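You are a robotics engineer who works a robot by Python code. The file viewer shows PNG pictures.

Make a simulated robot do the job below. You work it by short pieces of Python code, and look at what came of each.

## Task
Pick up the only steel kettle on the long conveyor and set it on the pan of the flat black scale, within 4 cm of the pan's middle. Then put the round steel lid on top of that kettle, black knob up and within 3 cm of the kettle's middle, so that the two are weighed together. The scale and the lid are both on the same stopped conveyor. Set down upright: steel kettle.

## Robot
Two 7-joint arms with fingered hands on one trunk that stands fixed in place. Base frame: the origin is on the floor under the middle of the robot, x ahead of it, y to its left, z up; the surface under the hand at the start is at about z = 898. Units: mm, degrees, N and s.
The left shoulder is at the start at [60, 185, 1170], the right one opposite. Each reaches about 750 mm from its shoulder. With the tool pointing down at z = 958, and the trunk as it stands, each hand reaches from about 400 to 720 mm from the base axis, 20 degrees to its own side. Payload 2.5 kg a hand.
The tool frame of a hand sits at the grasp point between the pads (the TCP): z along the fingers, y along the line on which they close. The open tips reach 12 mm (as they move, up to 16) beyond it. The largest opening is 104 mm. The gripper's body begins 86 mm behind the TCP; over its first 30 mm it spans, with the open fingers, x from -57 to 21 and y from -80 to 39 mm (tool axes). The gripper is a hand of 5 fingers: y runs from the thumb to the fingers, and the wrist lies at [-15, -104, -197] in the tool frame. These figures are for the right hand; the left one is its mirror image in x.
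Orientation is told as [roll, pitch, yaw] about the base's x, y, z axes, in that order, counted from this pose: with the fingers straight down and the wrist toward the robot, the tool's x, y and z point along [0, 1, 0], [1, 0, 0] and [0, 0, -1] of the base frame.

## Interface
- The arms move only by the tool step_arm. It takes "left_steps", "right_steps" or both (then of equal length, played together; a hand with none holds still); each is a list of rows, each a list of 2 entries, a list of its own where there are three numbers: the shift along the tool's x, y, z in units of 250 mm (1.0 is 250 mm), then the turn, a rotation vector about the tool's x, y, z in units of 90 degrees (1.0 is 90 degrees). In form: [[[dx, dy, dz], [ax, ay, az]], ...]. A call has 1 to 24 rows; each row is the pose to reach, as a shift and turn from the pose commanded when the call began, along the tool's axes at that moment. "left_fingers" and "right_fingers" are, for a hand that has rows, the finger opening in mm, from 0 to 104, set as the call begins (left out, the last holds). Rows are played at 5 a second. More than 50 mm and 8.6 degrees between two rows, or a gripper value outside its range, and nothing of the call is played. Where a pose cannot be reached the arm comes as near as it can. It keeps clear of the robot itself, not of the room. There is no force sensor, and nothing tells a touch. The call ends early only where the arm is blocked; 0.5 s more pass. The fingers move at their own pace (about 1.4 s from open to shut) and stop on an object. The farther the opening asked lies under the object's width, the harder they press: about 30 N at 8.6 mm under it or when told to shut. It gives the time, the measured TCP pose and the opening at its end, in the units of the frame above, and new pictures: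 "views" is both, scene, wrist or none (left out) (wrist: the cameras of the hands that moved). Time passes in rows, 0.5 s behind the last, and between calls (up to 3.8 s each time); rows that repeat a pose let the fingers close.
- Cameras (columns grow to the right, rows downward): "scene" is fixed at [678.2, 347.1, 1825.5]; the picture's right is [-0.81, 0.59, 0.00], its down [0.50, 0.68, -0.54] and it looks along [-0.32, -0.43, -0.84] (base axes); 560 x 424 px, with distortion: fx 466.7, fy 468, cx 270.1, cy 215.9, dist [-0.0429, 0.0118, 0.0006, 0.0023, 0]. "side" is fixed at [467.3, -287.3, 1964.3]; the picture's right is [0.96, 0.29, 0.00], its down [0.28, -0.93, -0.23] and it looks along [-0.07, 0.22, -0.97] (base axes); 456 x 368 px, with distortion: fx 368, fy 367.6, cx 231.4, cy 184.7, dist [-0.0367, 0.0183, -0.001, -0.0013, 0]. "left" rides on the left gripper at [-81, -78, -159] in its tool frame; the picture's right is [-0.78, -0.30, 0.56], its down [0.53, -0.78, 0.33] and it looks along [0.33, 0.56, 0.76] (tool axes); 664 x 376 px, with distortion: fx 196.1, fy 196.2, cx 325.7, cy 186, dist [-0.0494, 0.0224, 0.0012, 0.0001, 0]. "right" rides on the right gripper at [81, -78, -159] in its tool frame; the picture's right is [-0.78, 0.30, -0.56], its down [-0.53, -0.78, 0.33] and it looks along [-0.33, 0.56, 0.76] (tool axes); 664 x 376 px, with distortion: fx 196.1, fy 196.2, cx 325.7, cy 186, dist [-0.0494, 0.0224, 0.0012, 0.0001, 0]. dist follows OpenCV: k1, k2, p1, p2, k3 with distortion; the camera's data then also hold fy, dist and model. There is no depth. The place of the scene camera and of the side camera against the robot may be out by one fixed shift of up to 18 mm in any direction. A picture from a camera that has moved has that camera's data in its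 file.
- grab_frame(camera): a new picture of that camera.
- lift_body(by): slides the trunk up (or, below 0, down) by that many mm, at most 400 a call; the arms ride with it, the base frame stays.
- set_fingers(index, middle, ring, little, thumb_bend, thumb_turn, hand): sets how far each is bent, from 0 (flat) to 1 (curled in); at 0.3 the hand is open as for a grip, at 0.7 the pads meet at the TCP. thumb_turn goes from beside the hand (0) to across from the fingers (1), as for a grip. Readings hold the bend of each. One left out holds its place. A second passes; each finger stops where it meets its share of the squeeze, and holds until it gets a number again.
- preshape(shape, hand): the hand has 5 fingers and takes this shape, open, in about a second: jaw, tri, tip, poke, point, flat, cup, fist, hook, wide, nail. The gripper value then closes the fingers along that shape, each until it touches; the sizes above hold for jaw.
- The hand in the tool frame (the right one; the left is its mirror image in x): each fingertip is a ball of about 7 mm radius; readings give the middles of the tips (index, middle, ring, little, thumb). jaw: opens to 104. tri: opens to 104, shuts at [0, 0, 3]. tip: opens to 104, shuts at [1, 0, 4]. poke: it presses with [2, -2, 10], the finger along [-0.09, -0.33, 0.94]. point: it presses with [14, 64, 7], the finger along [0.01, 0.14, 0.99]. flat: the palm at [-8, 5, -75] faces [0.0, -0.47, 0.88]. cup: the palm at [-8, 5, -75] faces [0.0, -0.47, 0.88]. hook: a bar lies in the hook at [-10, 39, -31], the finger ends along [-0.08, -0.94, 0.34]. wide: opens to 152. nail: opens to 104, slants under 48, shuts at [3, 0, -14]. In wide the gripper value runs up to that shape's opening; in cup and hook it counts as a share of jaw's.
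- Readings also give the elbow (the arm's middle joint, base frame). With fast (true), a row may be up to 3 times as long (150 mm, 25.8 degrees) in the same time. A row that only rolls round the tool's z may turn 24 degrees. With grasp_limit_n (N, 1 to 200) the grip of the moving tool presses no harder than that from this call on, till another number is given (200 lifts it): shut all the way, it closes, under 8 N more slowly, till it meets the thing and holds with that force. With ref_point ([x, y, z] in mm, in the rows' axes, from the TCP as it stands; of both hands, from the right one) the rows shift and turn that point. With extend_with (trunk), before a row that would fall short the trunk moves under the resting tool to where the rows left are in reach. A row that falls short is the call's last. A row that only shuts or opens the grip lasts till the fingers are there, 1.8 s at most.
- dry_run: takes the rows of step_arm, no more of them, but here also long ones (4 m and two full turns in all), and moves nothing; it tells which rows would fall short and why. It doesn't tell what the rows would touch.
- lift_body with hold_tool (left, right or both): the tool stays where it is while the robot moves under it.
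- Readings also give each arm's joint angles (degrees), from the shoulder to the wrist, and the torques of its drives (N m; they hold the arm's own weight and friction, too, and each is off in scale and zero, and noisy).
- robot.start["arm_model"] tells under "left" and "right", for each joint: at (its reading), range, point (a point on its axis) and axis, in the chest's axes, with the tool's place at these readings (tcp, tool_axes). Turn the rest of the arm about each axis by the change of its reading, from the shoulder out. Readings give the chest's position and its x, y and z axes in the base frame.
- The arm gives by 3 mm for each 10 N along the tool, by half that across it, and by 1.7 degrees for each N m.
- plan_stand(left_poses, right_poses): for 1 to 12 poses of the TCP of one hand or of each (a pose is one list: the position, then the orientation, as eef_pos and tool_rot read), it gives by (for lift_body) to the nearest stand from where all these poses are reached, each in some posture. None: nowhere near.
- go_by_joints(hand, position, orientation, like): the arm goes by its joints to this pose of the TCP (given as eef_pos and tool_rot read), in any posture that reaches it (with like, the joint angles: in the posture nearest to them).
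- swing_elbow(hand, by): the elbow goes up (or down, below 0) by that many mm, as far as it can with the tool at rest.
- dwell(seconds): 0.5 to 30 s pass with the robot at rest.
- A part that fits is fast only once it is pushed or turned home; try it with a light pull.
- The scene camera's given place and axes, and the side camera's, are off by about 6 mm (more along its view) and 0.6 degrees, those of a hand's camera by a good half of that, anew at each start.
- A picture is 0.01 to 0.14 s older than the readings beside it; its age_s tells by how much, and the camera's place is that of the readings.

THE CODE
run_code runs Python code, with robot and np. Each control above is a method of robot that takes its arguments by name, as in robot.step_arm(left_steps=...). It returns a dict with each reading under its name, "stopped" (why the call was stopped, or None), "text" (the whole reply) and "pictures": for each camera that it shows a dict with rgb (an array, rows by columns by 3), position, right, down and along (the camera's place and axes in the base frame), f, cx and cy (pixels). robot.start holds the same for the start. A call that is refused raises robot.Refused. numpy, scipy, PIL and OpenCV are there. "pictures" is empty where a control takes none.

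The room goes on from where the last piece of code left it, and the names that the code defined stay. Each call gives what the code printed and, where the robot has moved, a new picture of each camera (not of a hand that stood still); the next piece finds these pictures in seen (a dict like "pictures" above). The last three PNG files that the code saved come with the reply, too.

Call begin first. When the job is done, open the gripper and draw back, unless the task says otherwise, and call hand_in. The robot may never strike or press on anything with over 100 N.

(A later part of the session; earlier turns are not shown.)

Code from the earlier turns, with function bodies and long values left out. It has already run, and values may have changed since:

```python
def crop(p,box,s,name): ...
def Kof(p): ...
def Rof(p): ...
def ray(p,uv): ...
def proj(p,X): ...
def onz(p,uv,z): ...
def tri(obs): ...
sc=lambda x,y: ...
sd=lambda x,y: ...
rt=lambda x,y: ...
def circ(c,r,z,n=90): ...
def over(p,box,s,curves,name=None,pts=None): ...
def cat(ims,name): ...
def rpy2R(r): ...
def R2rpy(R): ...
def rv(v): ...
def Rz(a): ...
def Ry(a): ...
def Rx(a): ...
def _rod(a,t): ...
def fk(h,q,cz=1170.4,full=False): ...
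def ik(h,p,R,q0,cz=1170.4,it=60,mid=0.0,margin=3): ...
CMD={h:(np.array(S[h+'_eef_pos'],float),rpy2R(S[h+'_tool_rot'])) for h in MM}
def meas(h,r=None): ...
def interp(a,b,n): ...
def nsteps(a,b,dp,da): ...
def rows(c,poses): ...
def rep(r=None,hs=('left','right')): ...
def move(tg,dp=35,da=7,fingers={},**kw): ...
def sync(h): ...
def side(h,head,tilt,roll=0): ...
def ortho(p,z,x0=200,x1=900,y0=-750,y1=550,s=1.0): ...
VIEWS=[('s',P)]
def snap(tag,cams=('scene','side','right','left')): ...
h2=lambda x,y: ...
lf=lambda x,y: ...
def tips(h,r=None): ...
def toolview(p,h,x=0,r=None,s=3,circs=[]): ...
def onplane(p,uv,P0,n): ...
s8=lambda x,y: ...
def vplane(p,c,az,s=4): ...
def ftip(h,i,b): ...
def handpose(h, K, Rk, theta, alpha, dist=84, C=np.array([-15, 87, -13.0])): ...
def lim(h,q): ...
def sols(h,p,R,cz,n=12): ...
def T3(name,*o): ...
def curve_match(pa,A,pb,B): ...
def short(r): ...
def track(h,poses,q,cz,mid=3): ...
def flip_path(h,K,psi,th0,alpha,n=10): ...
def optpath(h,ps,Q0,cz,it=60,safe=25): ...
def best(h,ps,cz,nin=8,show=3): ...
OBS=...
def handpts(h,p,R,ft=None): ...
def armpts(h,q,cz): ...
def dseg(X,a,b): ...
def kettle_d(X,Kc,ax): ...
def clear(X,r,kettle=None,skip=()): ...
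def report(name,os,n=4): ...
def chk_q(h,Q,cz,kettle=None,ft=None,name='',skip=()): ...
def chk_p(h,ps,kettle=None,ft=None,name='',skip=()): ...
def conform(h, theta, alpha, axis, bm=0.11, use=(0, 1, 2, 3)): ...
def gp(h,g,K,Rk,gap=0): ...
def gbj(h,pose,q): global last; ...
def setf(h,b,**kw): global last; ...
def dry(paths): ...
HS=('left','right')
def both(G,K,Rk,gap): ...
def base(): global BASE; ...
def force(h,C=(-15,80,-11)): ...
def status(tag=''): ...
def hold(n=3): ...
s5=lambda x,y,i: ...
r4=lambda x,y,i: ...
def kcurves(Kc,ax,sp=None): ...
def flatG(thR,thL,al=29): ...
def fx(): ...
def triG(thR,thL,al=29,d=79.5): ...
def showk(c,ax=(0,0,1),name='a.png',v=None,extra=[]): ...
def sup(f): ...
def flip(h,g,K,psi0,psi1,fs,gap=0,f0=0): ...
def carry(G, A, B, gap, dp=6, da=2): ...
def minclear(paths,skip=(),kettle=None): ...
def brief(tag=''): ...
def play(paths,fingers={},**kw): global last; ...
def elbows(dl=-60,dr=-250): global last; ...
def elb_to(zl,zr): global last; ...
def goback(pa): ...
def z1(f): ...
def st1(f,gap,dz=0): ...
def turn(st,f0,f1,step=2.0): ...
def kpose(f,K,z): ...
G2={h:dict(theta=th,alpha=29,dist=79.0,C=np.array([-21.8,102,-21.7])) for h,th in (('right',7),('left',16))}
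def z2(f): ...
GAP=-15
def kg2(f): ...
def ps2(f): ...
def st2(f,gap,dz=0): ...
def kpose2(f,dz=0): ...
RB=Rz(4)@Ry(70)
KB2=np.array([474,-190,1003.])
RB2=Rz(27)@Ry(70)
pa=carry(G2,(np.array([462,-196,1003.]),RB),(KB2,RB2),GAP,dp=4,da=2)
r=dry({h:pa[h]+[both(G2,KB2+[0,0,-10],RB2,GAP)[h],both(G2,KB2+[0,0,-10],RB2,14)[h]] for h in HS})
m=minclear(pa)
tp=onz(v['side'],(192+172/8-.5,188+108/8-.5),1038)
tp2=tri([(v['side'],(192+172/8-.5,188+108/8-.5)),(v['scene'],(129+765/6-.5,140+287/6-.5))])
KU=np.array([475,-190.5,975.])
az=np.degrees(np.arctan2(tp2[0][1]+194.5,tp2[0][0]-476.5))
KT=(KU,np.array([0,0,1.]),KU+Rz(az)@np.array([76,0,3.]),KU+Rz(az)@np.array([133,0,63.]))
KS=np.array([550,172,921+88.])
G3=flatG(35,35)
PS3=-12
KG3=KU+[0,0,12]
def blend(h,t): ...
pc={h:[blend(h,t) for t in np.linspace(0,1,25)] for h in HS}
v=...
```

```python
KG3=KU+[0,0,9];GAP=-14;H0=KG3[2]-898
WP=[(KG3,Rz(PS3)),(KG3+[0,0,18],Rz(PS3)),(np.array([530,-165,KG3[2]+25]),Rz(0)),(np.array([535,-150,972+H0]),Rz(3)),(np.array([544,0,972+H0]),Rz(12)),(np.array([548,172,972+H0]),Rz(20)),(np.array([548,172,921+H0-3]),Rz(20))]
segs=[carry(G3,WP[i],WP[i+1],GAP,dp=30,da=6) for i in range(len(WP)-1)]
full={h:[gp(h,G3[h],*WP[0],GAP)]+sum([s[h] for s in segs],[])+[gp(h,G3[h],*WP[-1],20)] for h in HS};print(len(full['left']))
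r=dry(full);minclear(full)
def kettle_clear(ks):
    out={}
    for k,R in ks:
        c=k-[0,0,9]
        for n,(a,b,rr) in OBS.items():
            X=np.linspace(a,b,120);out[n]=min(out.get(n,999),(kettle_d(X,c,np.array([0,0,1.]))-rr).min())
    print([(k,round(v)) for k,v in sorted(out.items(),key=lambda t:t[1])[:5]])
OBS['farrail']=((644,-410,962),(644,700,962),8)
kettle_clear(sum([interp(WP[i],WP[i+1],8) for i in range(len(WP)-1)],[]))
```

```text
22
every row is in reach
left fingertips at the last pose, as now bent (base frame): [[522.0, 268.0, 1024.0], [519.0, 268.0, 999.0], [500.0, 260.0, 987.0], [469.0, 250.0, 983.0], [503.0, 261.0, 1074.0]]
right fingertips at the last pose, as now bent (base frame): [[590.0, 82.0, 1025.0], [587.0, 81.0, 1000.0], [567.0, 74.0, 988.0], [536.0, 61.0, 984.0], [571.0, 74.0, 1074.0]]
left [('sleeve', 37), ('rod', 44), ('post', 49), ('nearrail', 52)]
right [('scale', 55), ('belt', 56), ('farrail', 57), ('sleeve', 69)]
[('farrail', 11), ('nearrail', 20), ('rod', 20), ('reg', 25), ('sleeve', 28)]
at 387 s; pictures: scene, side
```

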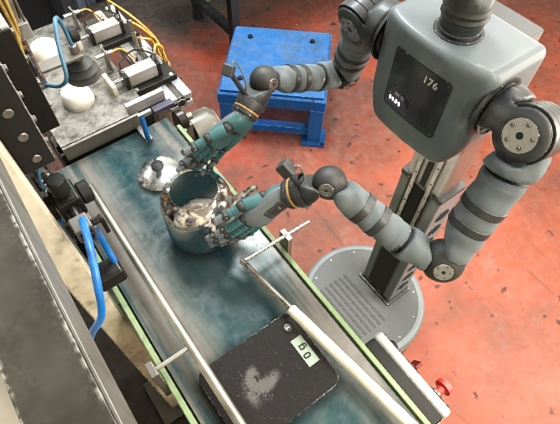

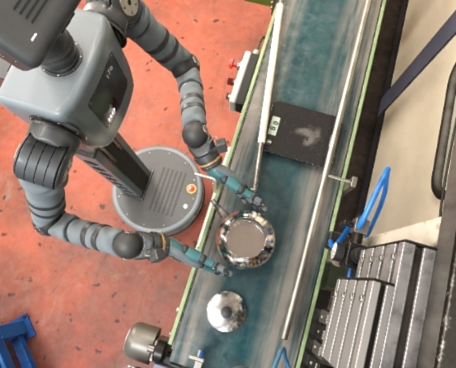

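```python
move(both(G3,*WP[0],7),dp=3);base()
for gap in [1,-3,-8,GAP]:
    ok=move(both(G3,*WP[0],gap),dp=1.5);status(str(gap))
ok=ok and play(carry(G3,WP[0],WP[1],GAP,dp=2.5));status('lift')
va=showk(WP[1][0]+[3,-4,-12],(0,0,-1),'b.png')
for k in range(2):last=robot.dwell(seconds=.8);print(fx())
ok=ok and play(carry(G3,WP[1],WP[2],GAP,dp=5,da=1.5));brief('wp2');print(fx())
v=showk(WP[2][0]+[3,-4,-12],(0,0,-1))
```

```text
1 | l e=[-0.3 -0.6 -0.6] a=[-0.1  0.2 -0.1] F=[-0.9  0.1  0.4] fd=[0. 0. 0. 0.] | r e=[-1.6 -0.1 -0.9] a=[0.2 0.2 0.1] F=[ 0.8 -0.  -0.3] fd=[0. 0. 0. 0.]
-3 | l e=[0.2 1.8 0.2] a=[ 0.1  0.3 -0. ] F=[-1.4 -2.6  0.8] fd=[0.  0.7 2.  0. ] | r e=[-0.2 -1.4  1.3] a=[ 0.1  0.4 -0.1] F=[-0.6  2.   0.3] fd=[1.7 1.6 0.  0. ]
-8 | l e=[ 2.1  3.6 -1.7] a=[0.8 0.1 0.8] F=[-1.  -7.8  0.1] fd=[1.1 0.5 1.9 0. ] | r e=[-2.5 -4.2  0.1] a=[-0.5  0.3 -0.9] F=[-0.1  7.7  0.2] fd=[0.7 0.6 0.7 0. ]
-14 | l e=[ 3.4  5.9 -1.3] a=[ 1.5 -0.   1.5] F=[ -1.4 -13.3  -0.6] fd=[ 1.1 -0.3  1.9  0. ] | r e=[-1.1 -5.5  1.2] a=[-1.1  0.4 -1.4] F=[ 0.5 11.7  0.2] fd=[3.7 3.9 2.5 0. ]
lift | l e=[ 5.3  7.8 -3.9] a=[1.4 0.4 2. ] F=[ -3.8 -13.6   2.9] fd=[-0.3 -1.  -0.   0. ] | r e=[-0.4 -9.  -1.4] a=[-1.3  0.6 -1.8] F=[ 4.5 14.3  0.7] fd=[ 0.7  0.7 -0.8  0. ]
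scene (np.int64(127), np.int64(137), np.int64(267), np.int64(277)) 6
side (np.int64(193), np.int64(188), np.int64(297), np.int64(292)) 8
[[[0, 1, 0], [0, -1, 0], [-1, 1, 0]], [[0, 1, 0], [1, 0, 0], [-1, -1, 1]]]
[[[0, 1, 0], [0, 1, 0], [-1, 1, 0]], [[0, 0, 0], [1, 0, 0], [0, 1, 2]]]
wp2 l e=[ 2.6  7.8 -4.2] q=[ 31.  -0. -56. 103.  -7. -72. 142.] m=23 r e=[ 0.9 -9.   0.9] q=[  0.  26.   8. 122.  47. -67.  88.] m=22 399.5 1280.8
[[[0, 1, 0], [0, 0, 1], [-2, 1, 0]], [[0, 0, 1], [1, 0, 0], [-1, 0, 0]]]
scene (np.int64(111), np.int64(156), np.int64(251), np.int64(296)) 6
side (np.int64(216), np.int64(184), np.int64(320), np.int64(288)) 8
at 399 s; pictures: scene, right, left, side, b.png, a.png
```

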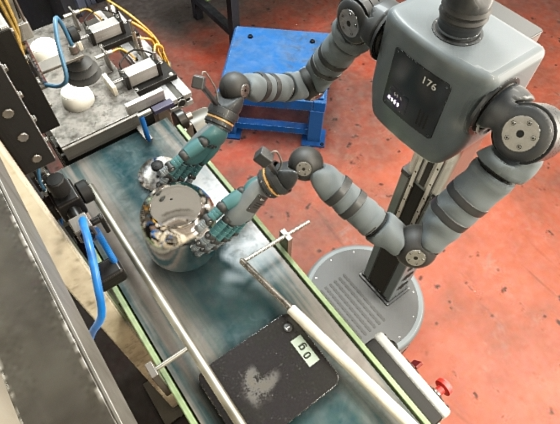

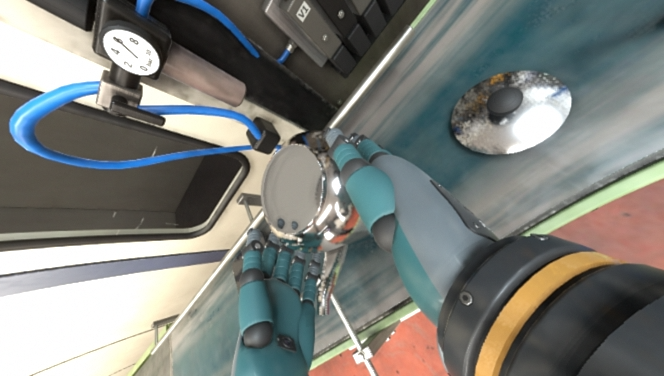

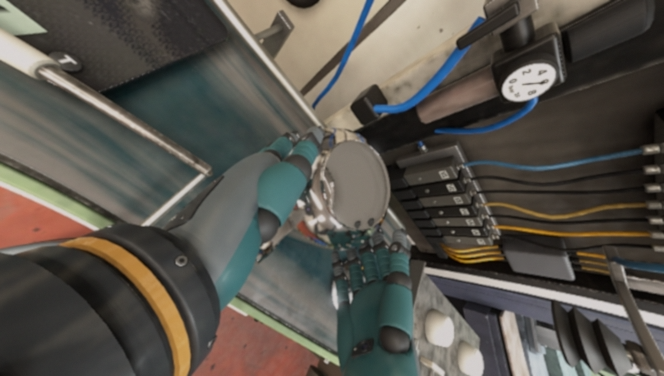

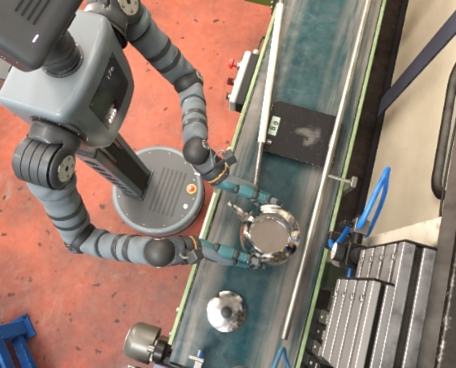

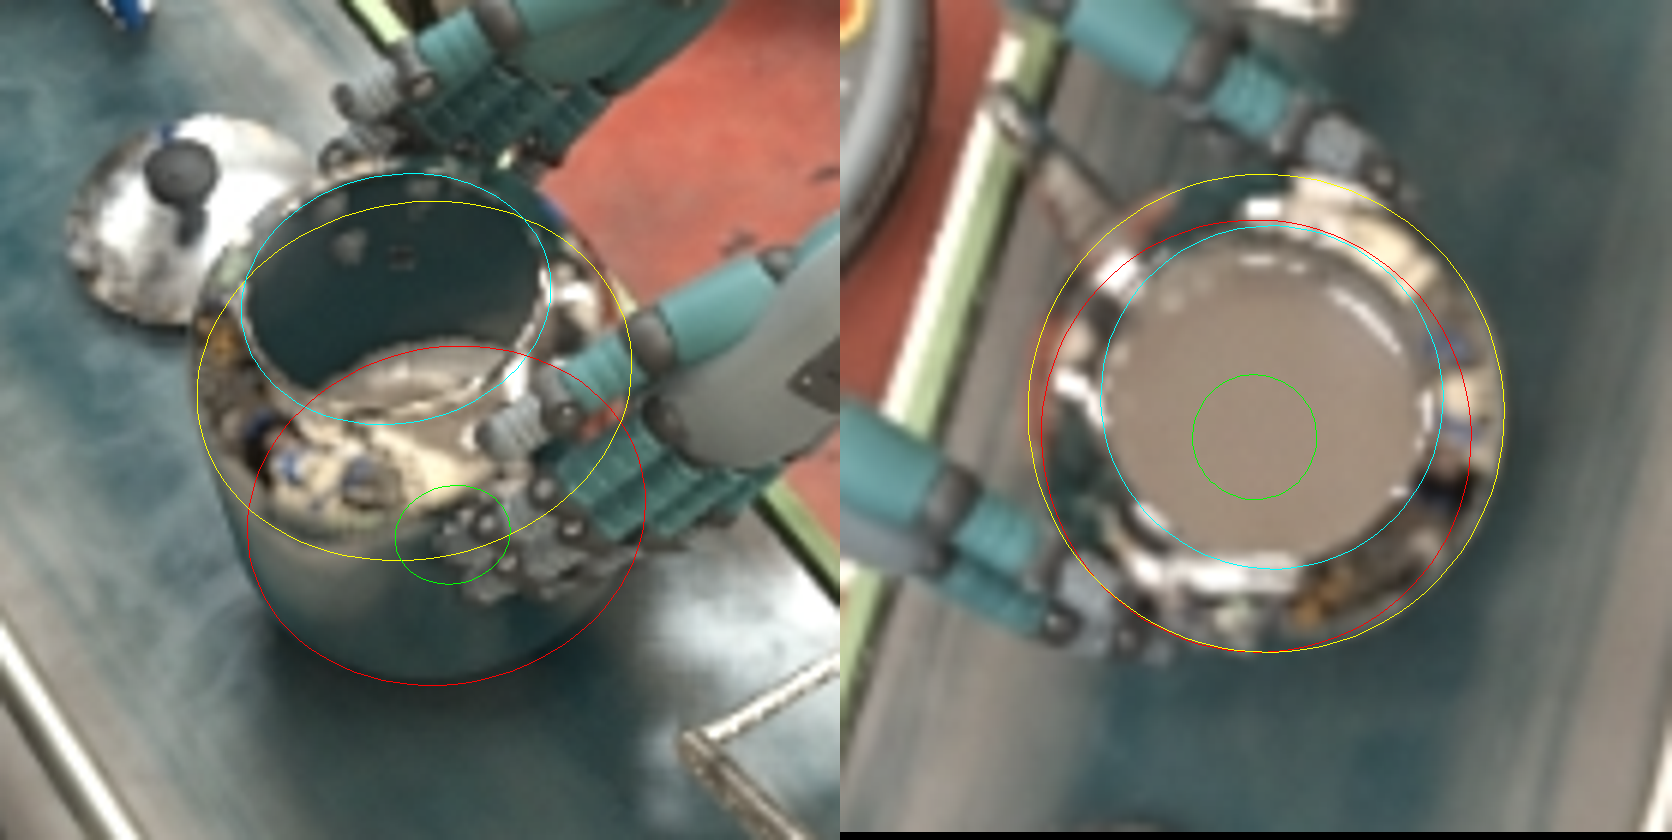

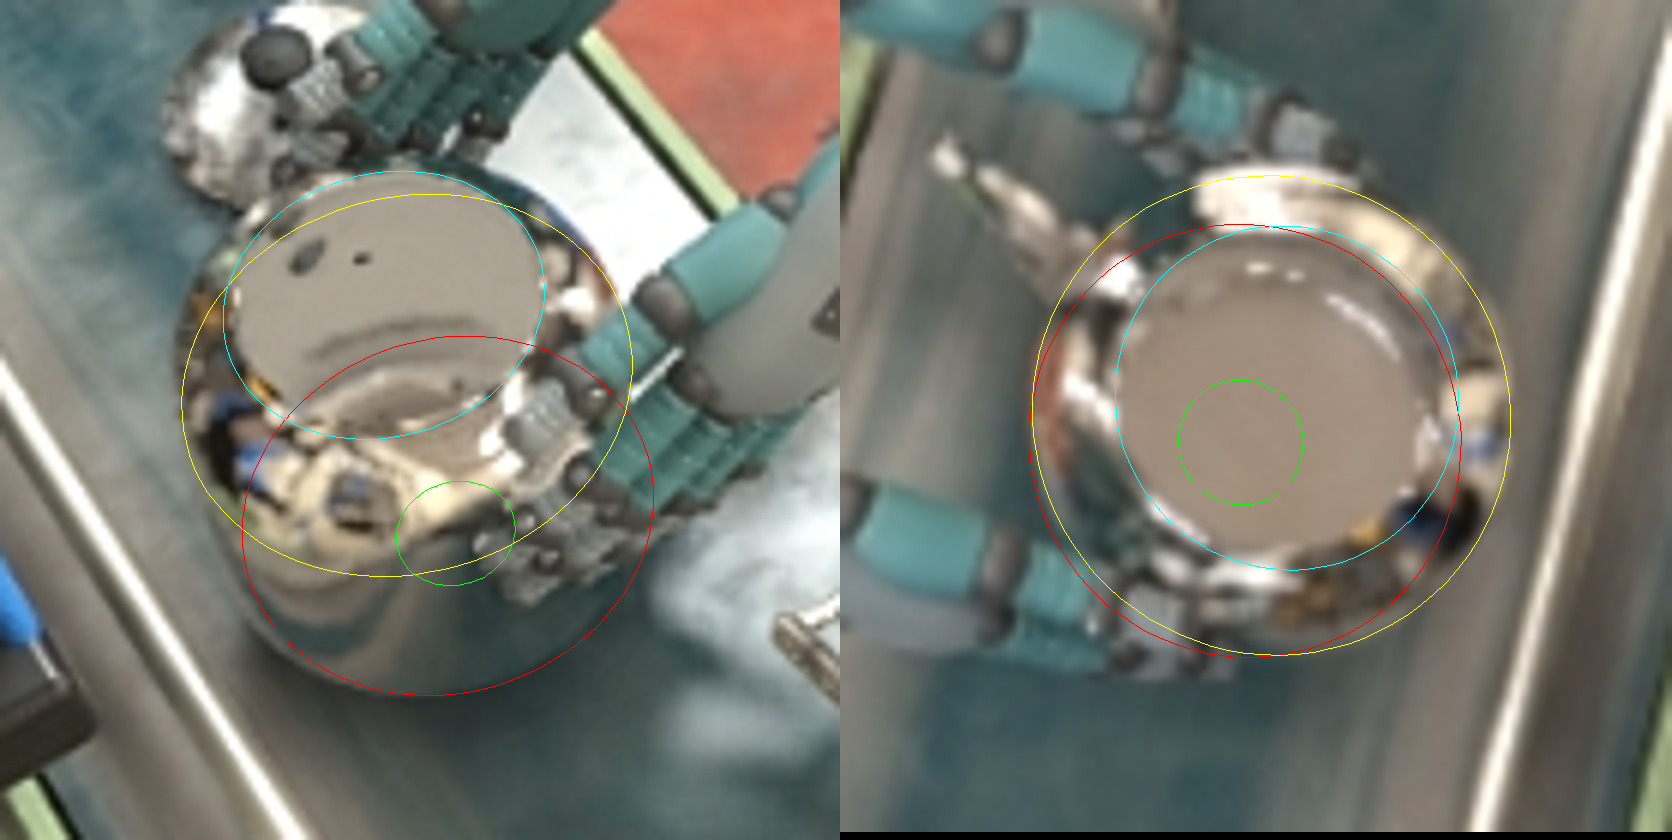

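```python
import inspect
print(WP,H0,GAP)
brief('now')
P={c:robot.grab_frame(camera=c) for c in ('scene','side')}
print(P['scene'].keys())
```

```text
[(array([ 475. , -190.5,  984. ]), array([[ 0.98,  0.21,  0.  ],
       [-0.21,  0.98, -0.  ],
       [-0.  ,  0.  ,  1.  ]])), (array([ 475. , -190.5, 1002. ]), array([[ 0.98,  0.21,  0.  ],
       [-0.21,  0.98, -0.  ],
       [-0.  ,  0.  ,  1.  ]])), (array([ 530., -165., 1009.]), array([[1., 0., 0.],
       [0., 1., 0.],
       [0., 0., 1.]])), (array([ 535., -150., 1058.]), array([[ 1.  , -0.05,  0.  ],
       [ 0.05,  1.  ,  0.  ],
       [ 0.  ,  0.  ,  1.  ]])), (array([ 544.,    0., 1058.]), array([[ 0.98, -0.21,  0.  ],
       [ 0.21,  0.98,  0.  ],
       [ 0.  ,  0.  ,  1.  ]])), (array([ 548.,  172., 1058.]), array([[ 0.94, -0.34,  0.  ],
       [ 0.34,  0.94,  0.  ],
       [ 0.  ,  0.  ,  1.  ]])), (array([ 548.,  172., 1004.]), array([[ 0.94, -0.34,  0.  ],
       [ 0.34,  0.94,  0.  ],
       [ 0.  ,  0.  ,  1.  ]]))] 86.0 -14
now l e=[ 2.6  7.8 -4.2] q=[ 31.  -0. -56. 103.  -7. -72. 142.] m=23 r e=[ 0.9 -9.   0.9] q=[  0.  26.   8. 122.  47. -67.  88.] m=22 399.5 1280.8
dict_keys(['stopped', 'text', 'taken', 'pictures'])
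at 399 s; pictures: none, as the robot has not moved
```

```python
pa=carry(G3,WP[2],WP[3],GAP,dp=5,da=1.5)
print(len(pa['left']))
print(dry(pa))
ok=play(pa);brief('wp3');status()
v=showk(WP[3][0]+np.array([1.5,-4,-9]),(0,0,-1),'a.png')
```

```text
11
every row is in reach
left fingertips at the last pose, as now bent (base frame): [[542.0, -84.0, 1078.0], [537.0, -84.0, 1053.0], [518.0, -85.0, 1041.0], [484.0, -86.0, 1037.0], [520.0, -85.0, 1128.0]]
right fingertips at the last pose, as now bent (base frame): [[547.0, -214.0, 1078.0], [544.0, -215.0, 1053.0], [523.0, -216.0, 1041.0], [490.0, -219.0, 1038.0], [527.0, -217.0, 1128.0]]
{'stopped': None, 'text': 'every row is in reach\nleft fingertips at the last pose, as now bent (base frame): [[542.0, -84.0, 1078.0], [537.0, -84.0, 1053.0], [518.0, -85.0, 1041.0], [484.0, -86.0, 1037.0], [520.0, -85.0, 1128.0]]\nright fingertips at the last pose, as now bent (base frame): [[547.0, -214.0, 1078.0], [544.0, -215.0, 1053.0], [523.0, -216.0, 1041.0], [490.0, -219.0, 1038.0], [527.0, -217.0, 1128.0]]', 'every row is in reach': '', 'left fingertips at the last pose, as now bent (base frame)': [[542.0, -84.0, 1078.0], [537.0, -84.0, 1053.0], [518.0, -85.0, 1041.0], [484.0, -86.0, 1037.0], [520.0, -85.0, 1128.0]], 'right fingertips at the last pose, as now bent (base frame)': [[547.0, -214.0, 1078.0], [544.0, -215.0, 1053.0], [523.0, -216.0, 1041.0], [490.0, -219.0, 1038.0], [527.0, -217.0, 1128.0]], 'pictures': {}}
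wp3 l e=[ 3.   8.7 -4.4] q=[ 37.  -1. -56. 108.  -4. -82. 144.] m=22 r e=[ 1.2 -8.8 -0.7] q=[  9.  28.   7. 124.  50. -74.  93.] m=20 402.2 1282.7
 | l e=[ 3.   8.7 -4.4] a=[1.3 0.9 2.1] F=[  6.6 -16.7   2.5] fd=[-0.9 -1.   0.2  0. ] | r e=[ 1.2 -8.8 -0.7] a=[-1.1 -0.  -2.3] F=[ 6.7 12.7  2.7] fd=[-0.5  1.   1.5  0. ]
scene (np.int64(109), np.int64(148), np.int64(249), np.int64(288)) 6
side (np.int64(221), np.int64(177), np.int64(325), np.int64(281)) 8
at 402 s; pictures: scene, right, left, side, a.png
```

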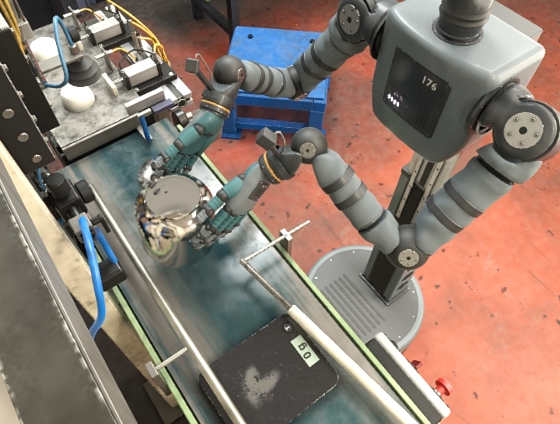

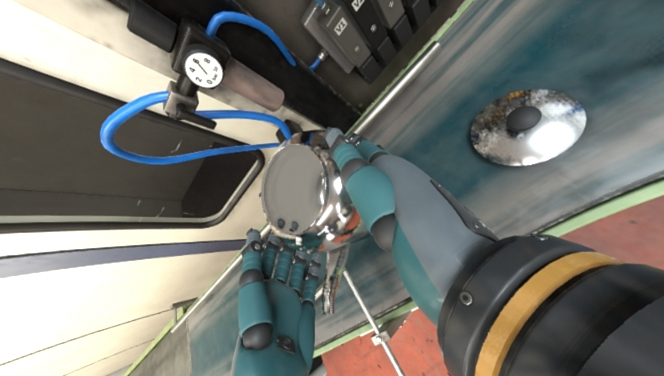

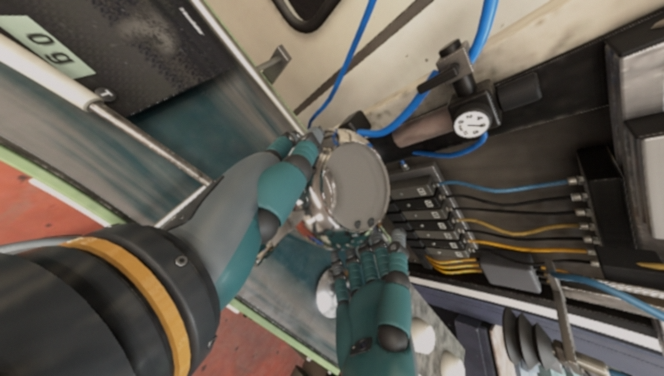

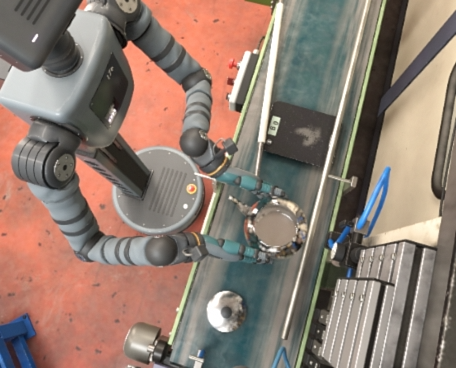

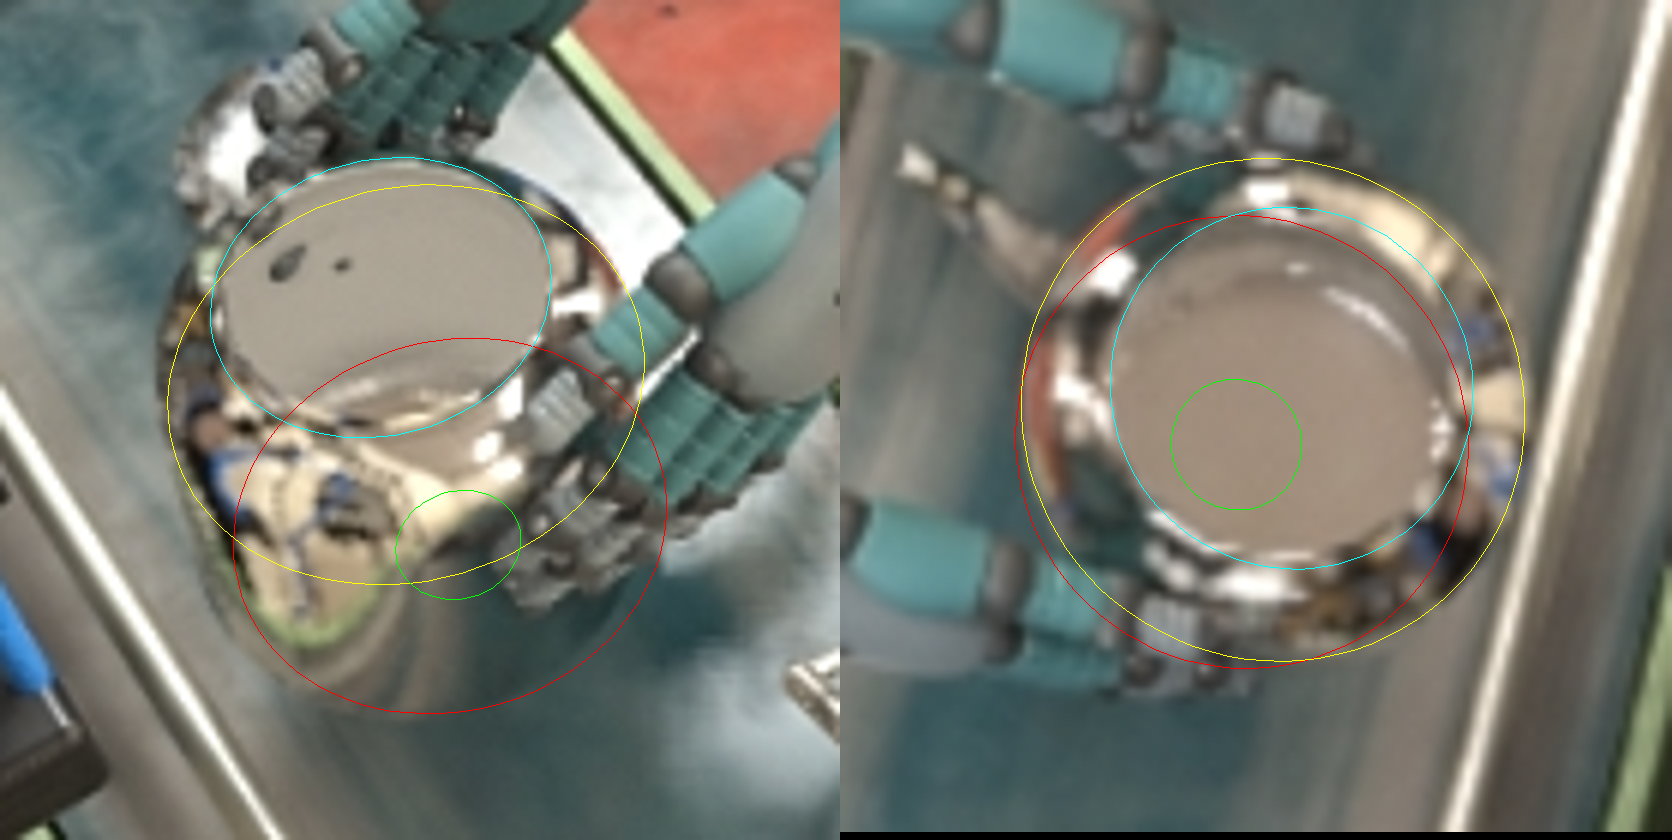

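```python
pa=carry(G3,WP[3],WP[4],GAP,dp=7,da=1.5)
print(len(pa['left']))
r=dry(pa)
if 'every row is in reach' in r['text']:
    ok=play(pa);brief('wp4');status()
    v=showk(WP[4][0]+np.array([1.5,-4,-9]),(0,0,-1),'a.png')
```

```text
22
every row is in reach
left fingertips at the last pose, as now bent (base frame): [[540.0, 65.0, 1078.0], [537.0, 65.0, 1054.0], [517.0, 60.0, 1042.0], [483.0, 55.0, 1037.0], [519.0, 61.0, 1128.0]]
right fingertips at the last pose, as now bent (base frame): [[567.0, -63.0, 1079.0], [563.0, -64.0, 1053.0], [543.0, -68.0, 1042.0], [510.0, -75.0, 1038.0], [546.0, -67.0, 1128.0]]
wp4 l e=[-0.4 10.1 -3.8] q=[ 30.  19. -45. 126.   2. -85. 144.] m=18 r e=[ 1.5 -7.2 -0.5] q=[ 21.  15. -15. 120.  34. -77.  99.] m=24 407.3 1282.2
 | l e=[-0.4 10.1 -3.8] a=[0.9 0.9 2.1] F=[  3.8 -10.1   2.5] fd=[ 0.6 -0.3  0.8  0. ] | r e=[ 1.5 -7.2 -0.5] a=[-1.2  0.2 -2.2] F=[10.3 19.6  3. ] fd=[-1.9 -1.9 -1.   0. ]
scene (np.int64(146), np.int64(207), np.int64(286), np.int64(347)) 6
side (np.int64(240), np.int64(122), np.int64(344), np.int64(226)) 8
at 407 s; pictures: scene, right, left, side, a.png
```

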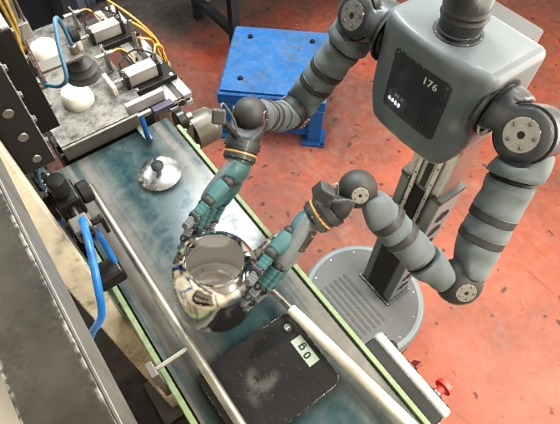

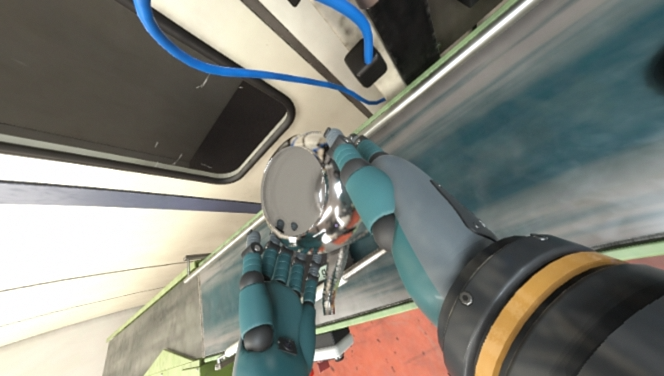

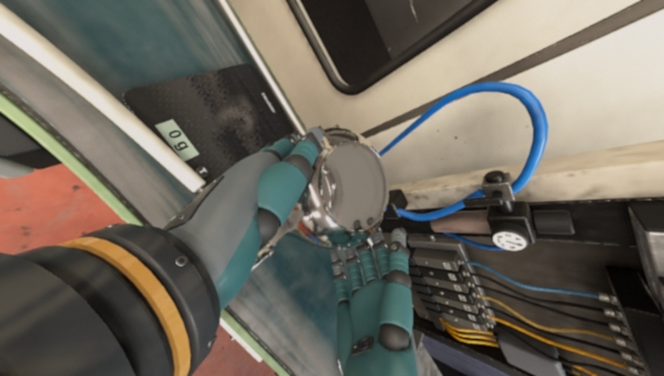

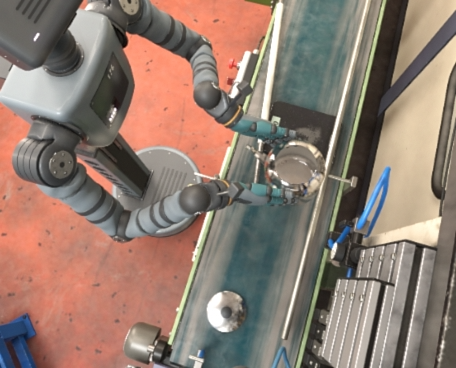

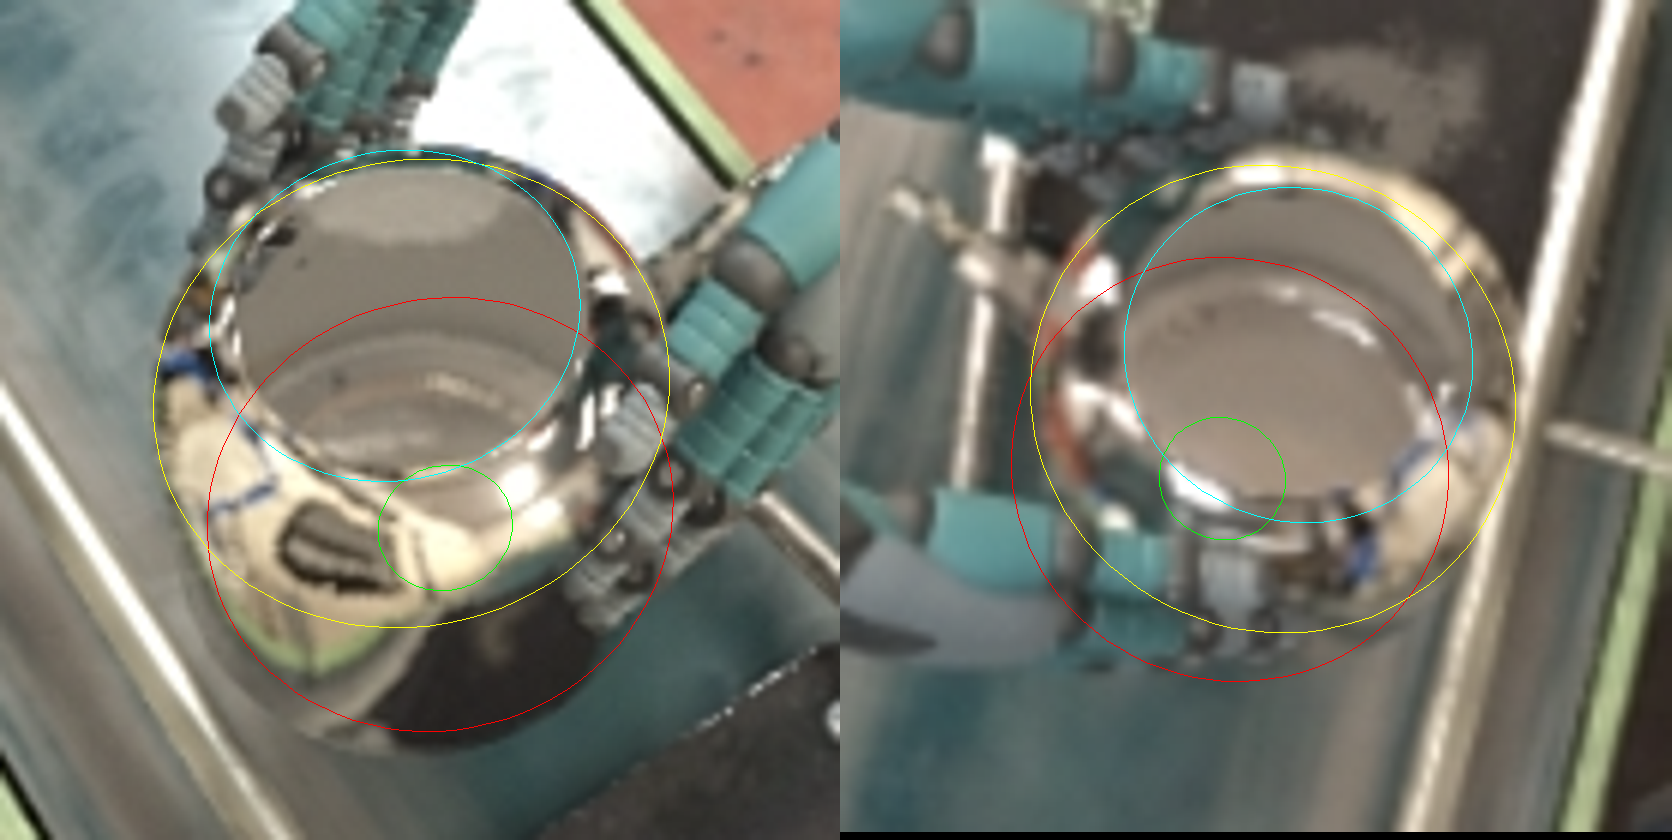

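```python
pa=carry(G3,WP[4],WP[5],GAP,dp=7.5,da=1.5)
print(len(pa['left']))
r=dry(pa)
if 'every row is in reach' in r['text']:
    ok=play(pa);brief('wp5');status()
    v=showk(WP[5][0]+np.array([1.5,-4,-9]),(0,0,-1),'a.png')
```

```text
23
every row is in reach
left fingertips at the last pose, as now bent (base frame): [[535.0, 237.0, 1078.0], [531.0, 237.0, 1053.0], [512.0, 229.0, 1040.0], [480.0, 218.0, 1037.0], [515.0, 229.0, 1128.0]]
right fingertips at the last pose, as now bent (base frame): [[578.0, 115.0, 1079.0], [574.0, 114.0, 1054.0], [556.0, 106.0, 1042.0], [525.0, 93.0, 1038.0], [560.0, 106.0, 1128.0]]
wp5 l e=[ 0.1  8.4 -3.1] q=[ 16.  45. -22. 132.  19. -72. 144.] m=12 r e=[ 4.7 -6.  -1.6] q=[ 42.   8. -48. 100.  28. -64. 119.] m=31 412.5 1282.6
 | l e=[ 0.1  8.4 -3.1] a=[0.8 1.1 2. ] F=[-2.8 -2.6  5.5] fd=[-0.2 -0.8  0.8  0. ] | r e=[ 4.7 -6.  -1.6] a=[-1.   0.1 -2.1] F=[12.2 25.7  3.2] fd=[-0.9  0.4  0.8  0. ]
scene (np.int64(199), np.int64(285), np.int64(339), np.int64(425)) 6
side (np.int64(257), np.int64(63), np.int64(361), np.int64(167)) 8
at 413 s; pictures: scene, right, left, side, a.png
```

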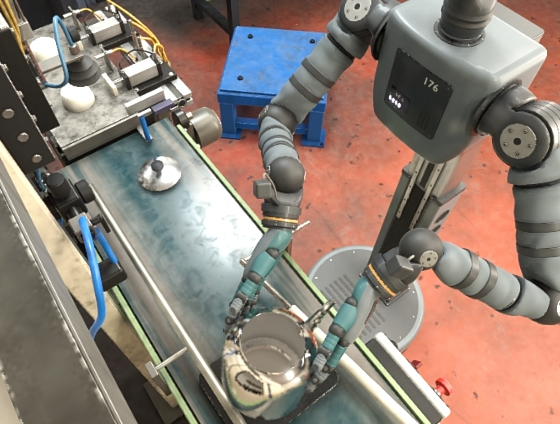

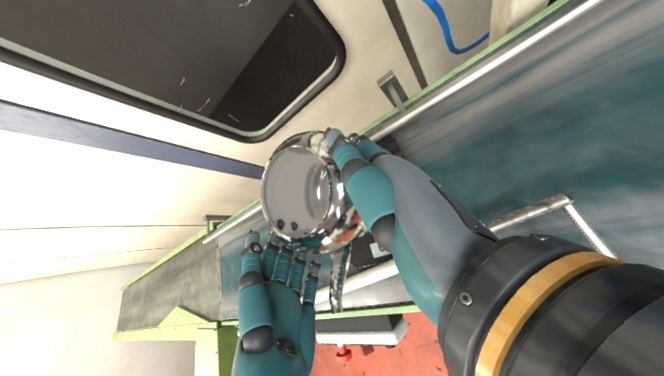

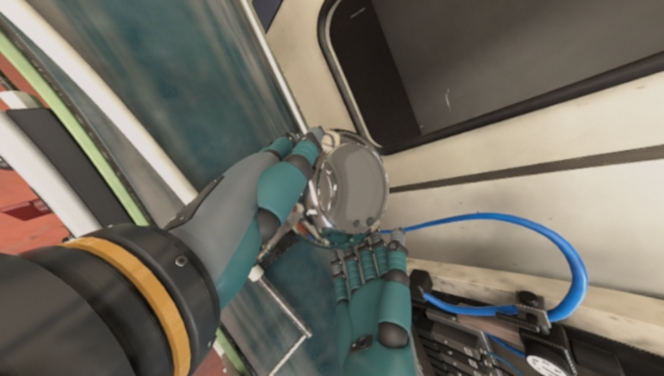

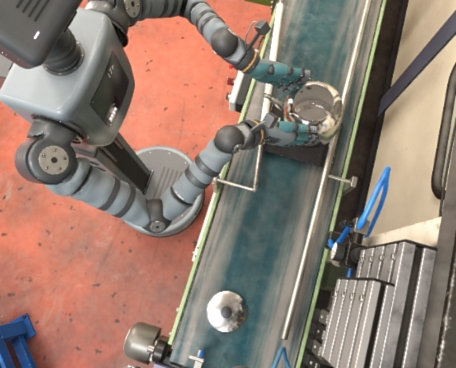

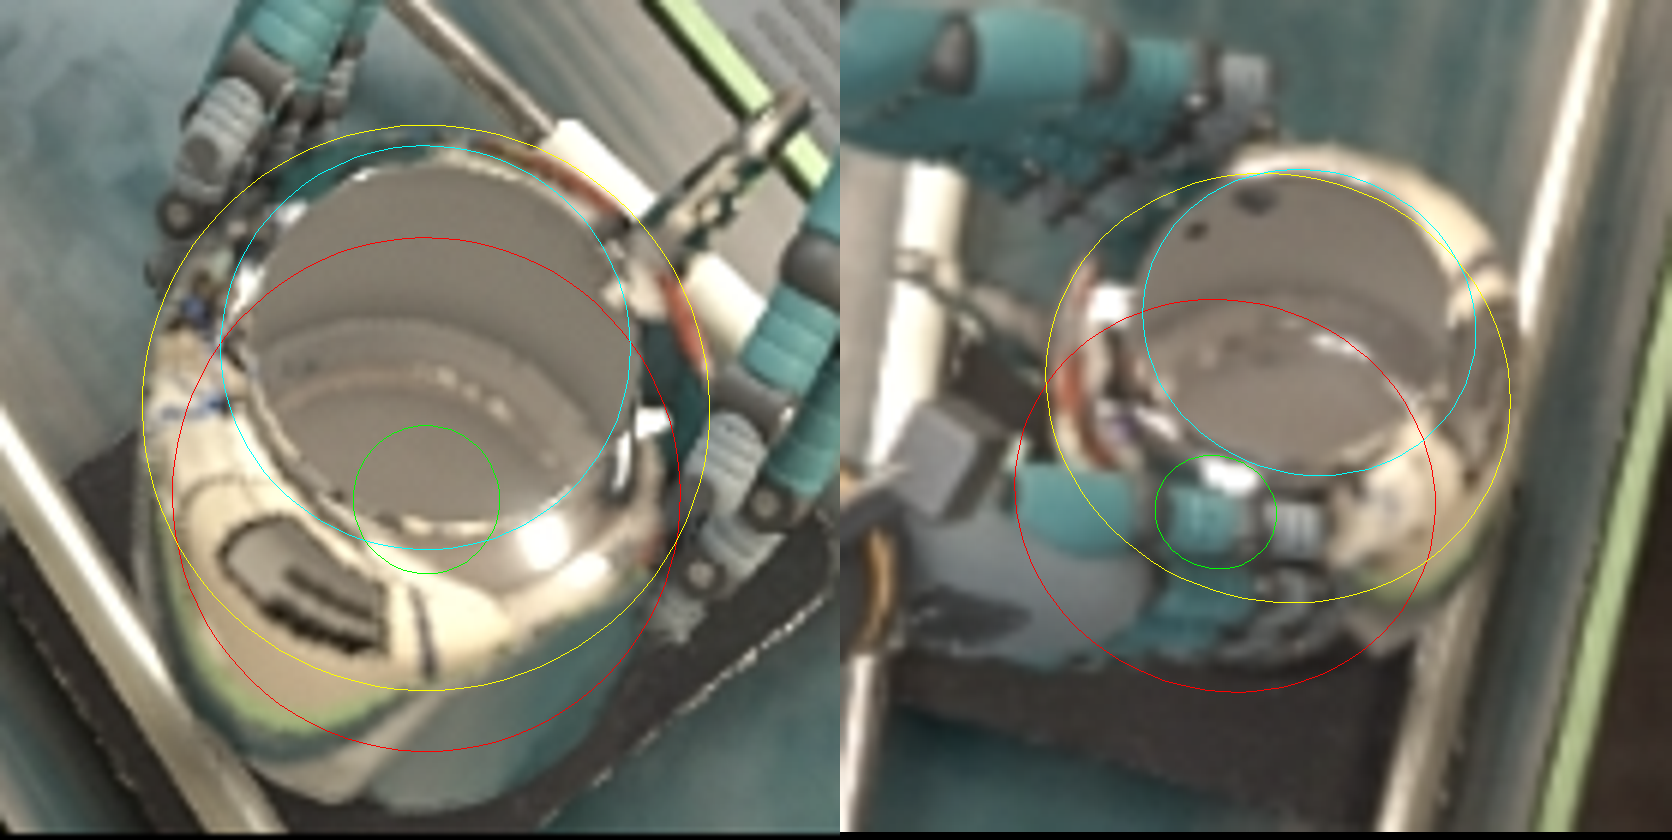

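```python
print(OBS)
from PIL import Image
import cv2
def crop(p,box,s):
    im=Image.fromarray(p['rgb']).crop(box);return im.resize((im.width*s,im.height*s),Image.BICUBIC)
cat([crop(v['scene'],(195,290,345,424),6),crop(v['side'],(257,63,361,167),8)],'a.png')
cat([crop(v['right'],(230,100,410,280),5),crop(v['left'],(250,100,430,280),5)],'b.png')
print([(t,list(d.keys())) for t,d in VIEWS][:6],len(VIEWS))
```

```text
{'nearrail': ((464, -46, 951), (443, 95, 951), 5), 'sleeve': ((443, 95, 951), (385, 480, 951), 10), 'rod': ((464, -46, 951), (280, -46, 951), 5), 'post': ((358, -46, 880), (358, -46, 958), 14), 'farrail': ((644, -410, 962), (644, 700, 962), 8), 'reg': ((665, -178, 1120), (665, -178, 1270), 32), 'nozzle': ((696, -130, 1028), (670, -120, 1200), 22), 'hoseA': ((660, -120, 1200), (710, 5, 1247), 12), 'cup': ((557, -490, 1175), (545, -485, 1260), 40), 'hoseB': ((598, -412, 1239), (590, -380, 1260), 8), 'hoseC': ((590, -380, 1260), (553, -459, 1325), 8), 'slide': ((605, -430, 1240), (605, -430, 1500), 30), 'extr': ((690, -170, 1315), (690, -800, 1315), 20), 'peg': ((451, -499, 905), (451, -520, 970), 16), 'motor': ((290, -520, 870), (360, -520, 870), 55), 'box': ((335, 200, 880), (335, 420, 880), 35), 'lid': ((483, -384, 905), (483, -384, 935), 18), 'lidring': ((483, -384, 862), (483, -384, 862), 66)}
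[('s', ['scene', 'right', 'left', 'side']), ('v1', ['scene', 'side', 'right', 'left', 'r']), ('v2', ['scene', 'side', 'right', 'left', 'r']), ('v3', ['scene', 'side', 'right', 'left', 'r']), ('v4', ['scene', 'side', 'right', 'left', 'r']), ('v5', ['scene', 'side', 'right', 'left', 'r'])] 73
at 413 s; pictures: a.png, b.png
```

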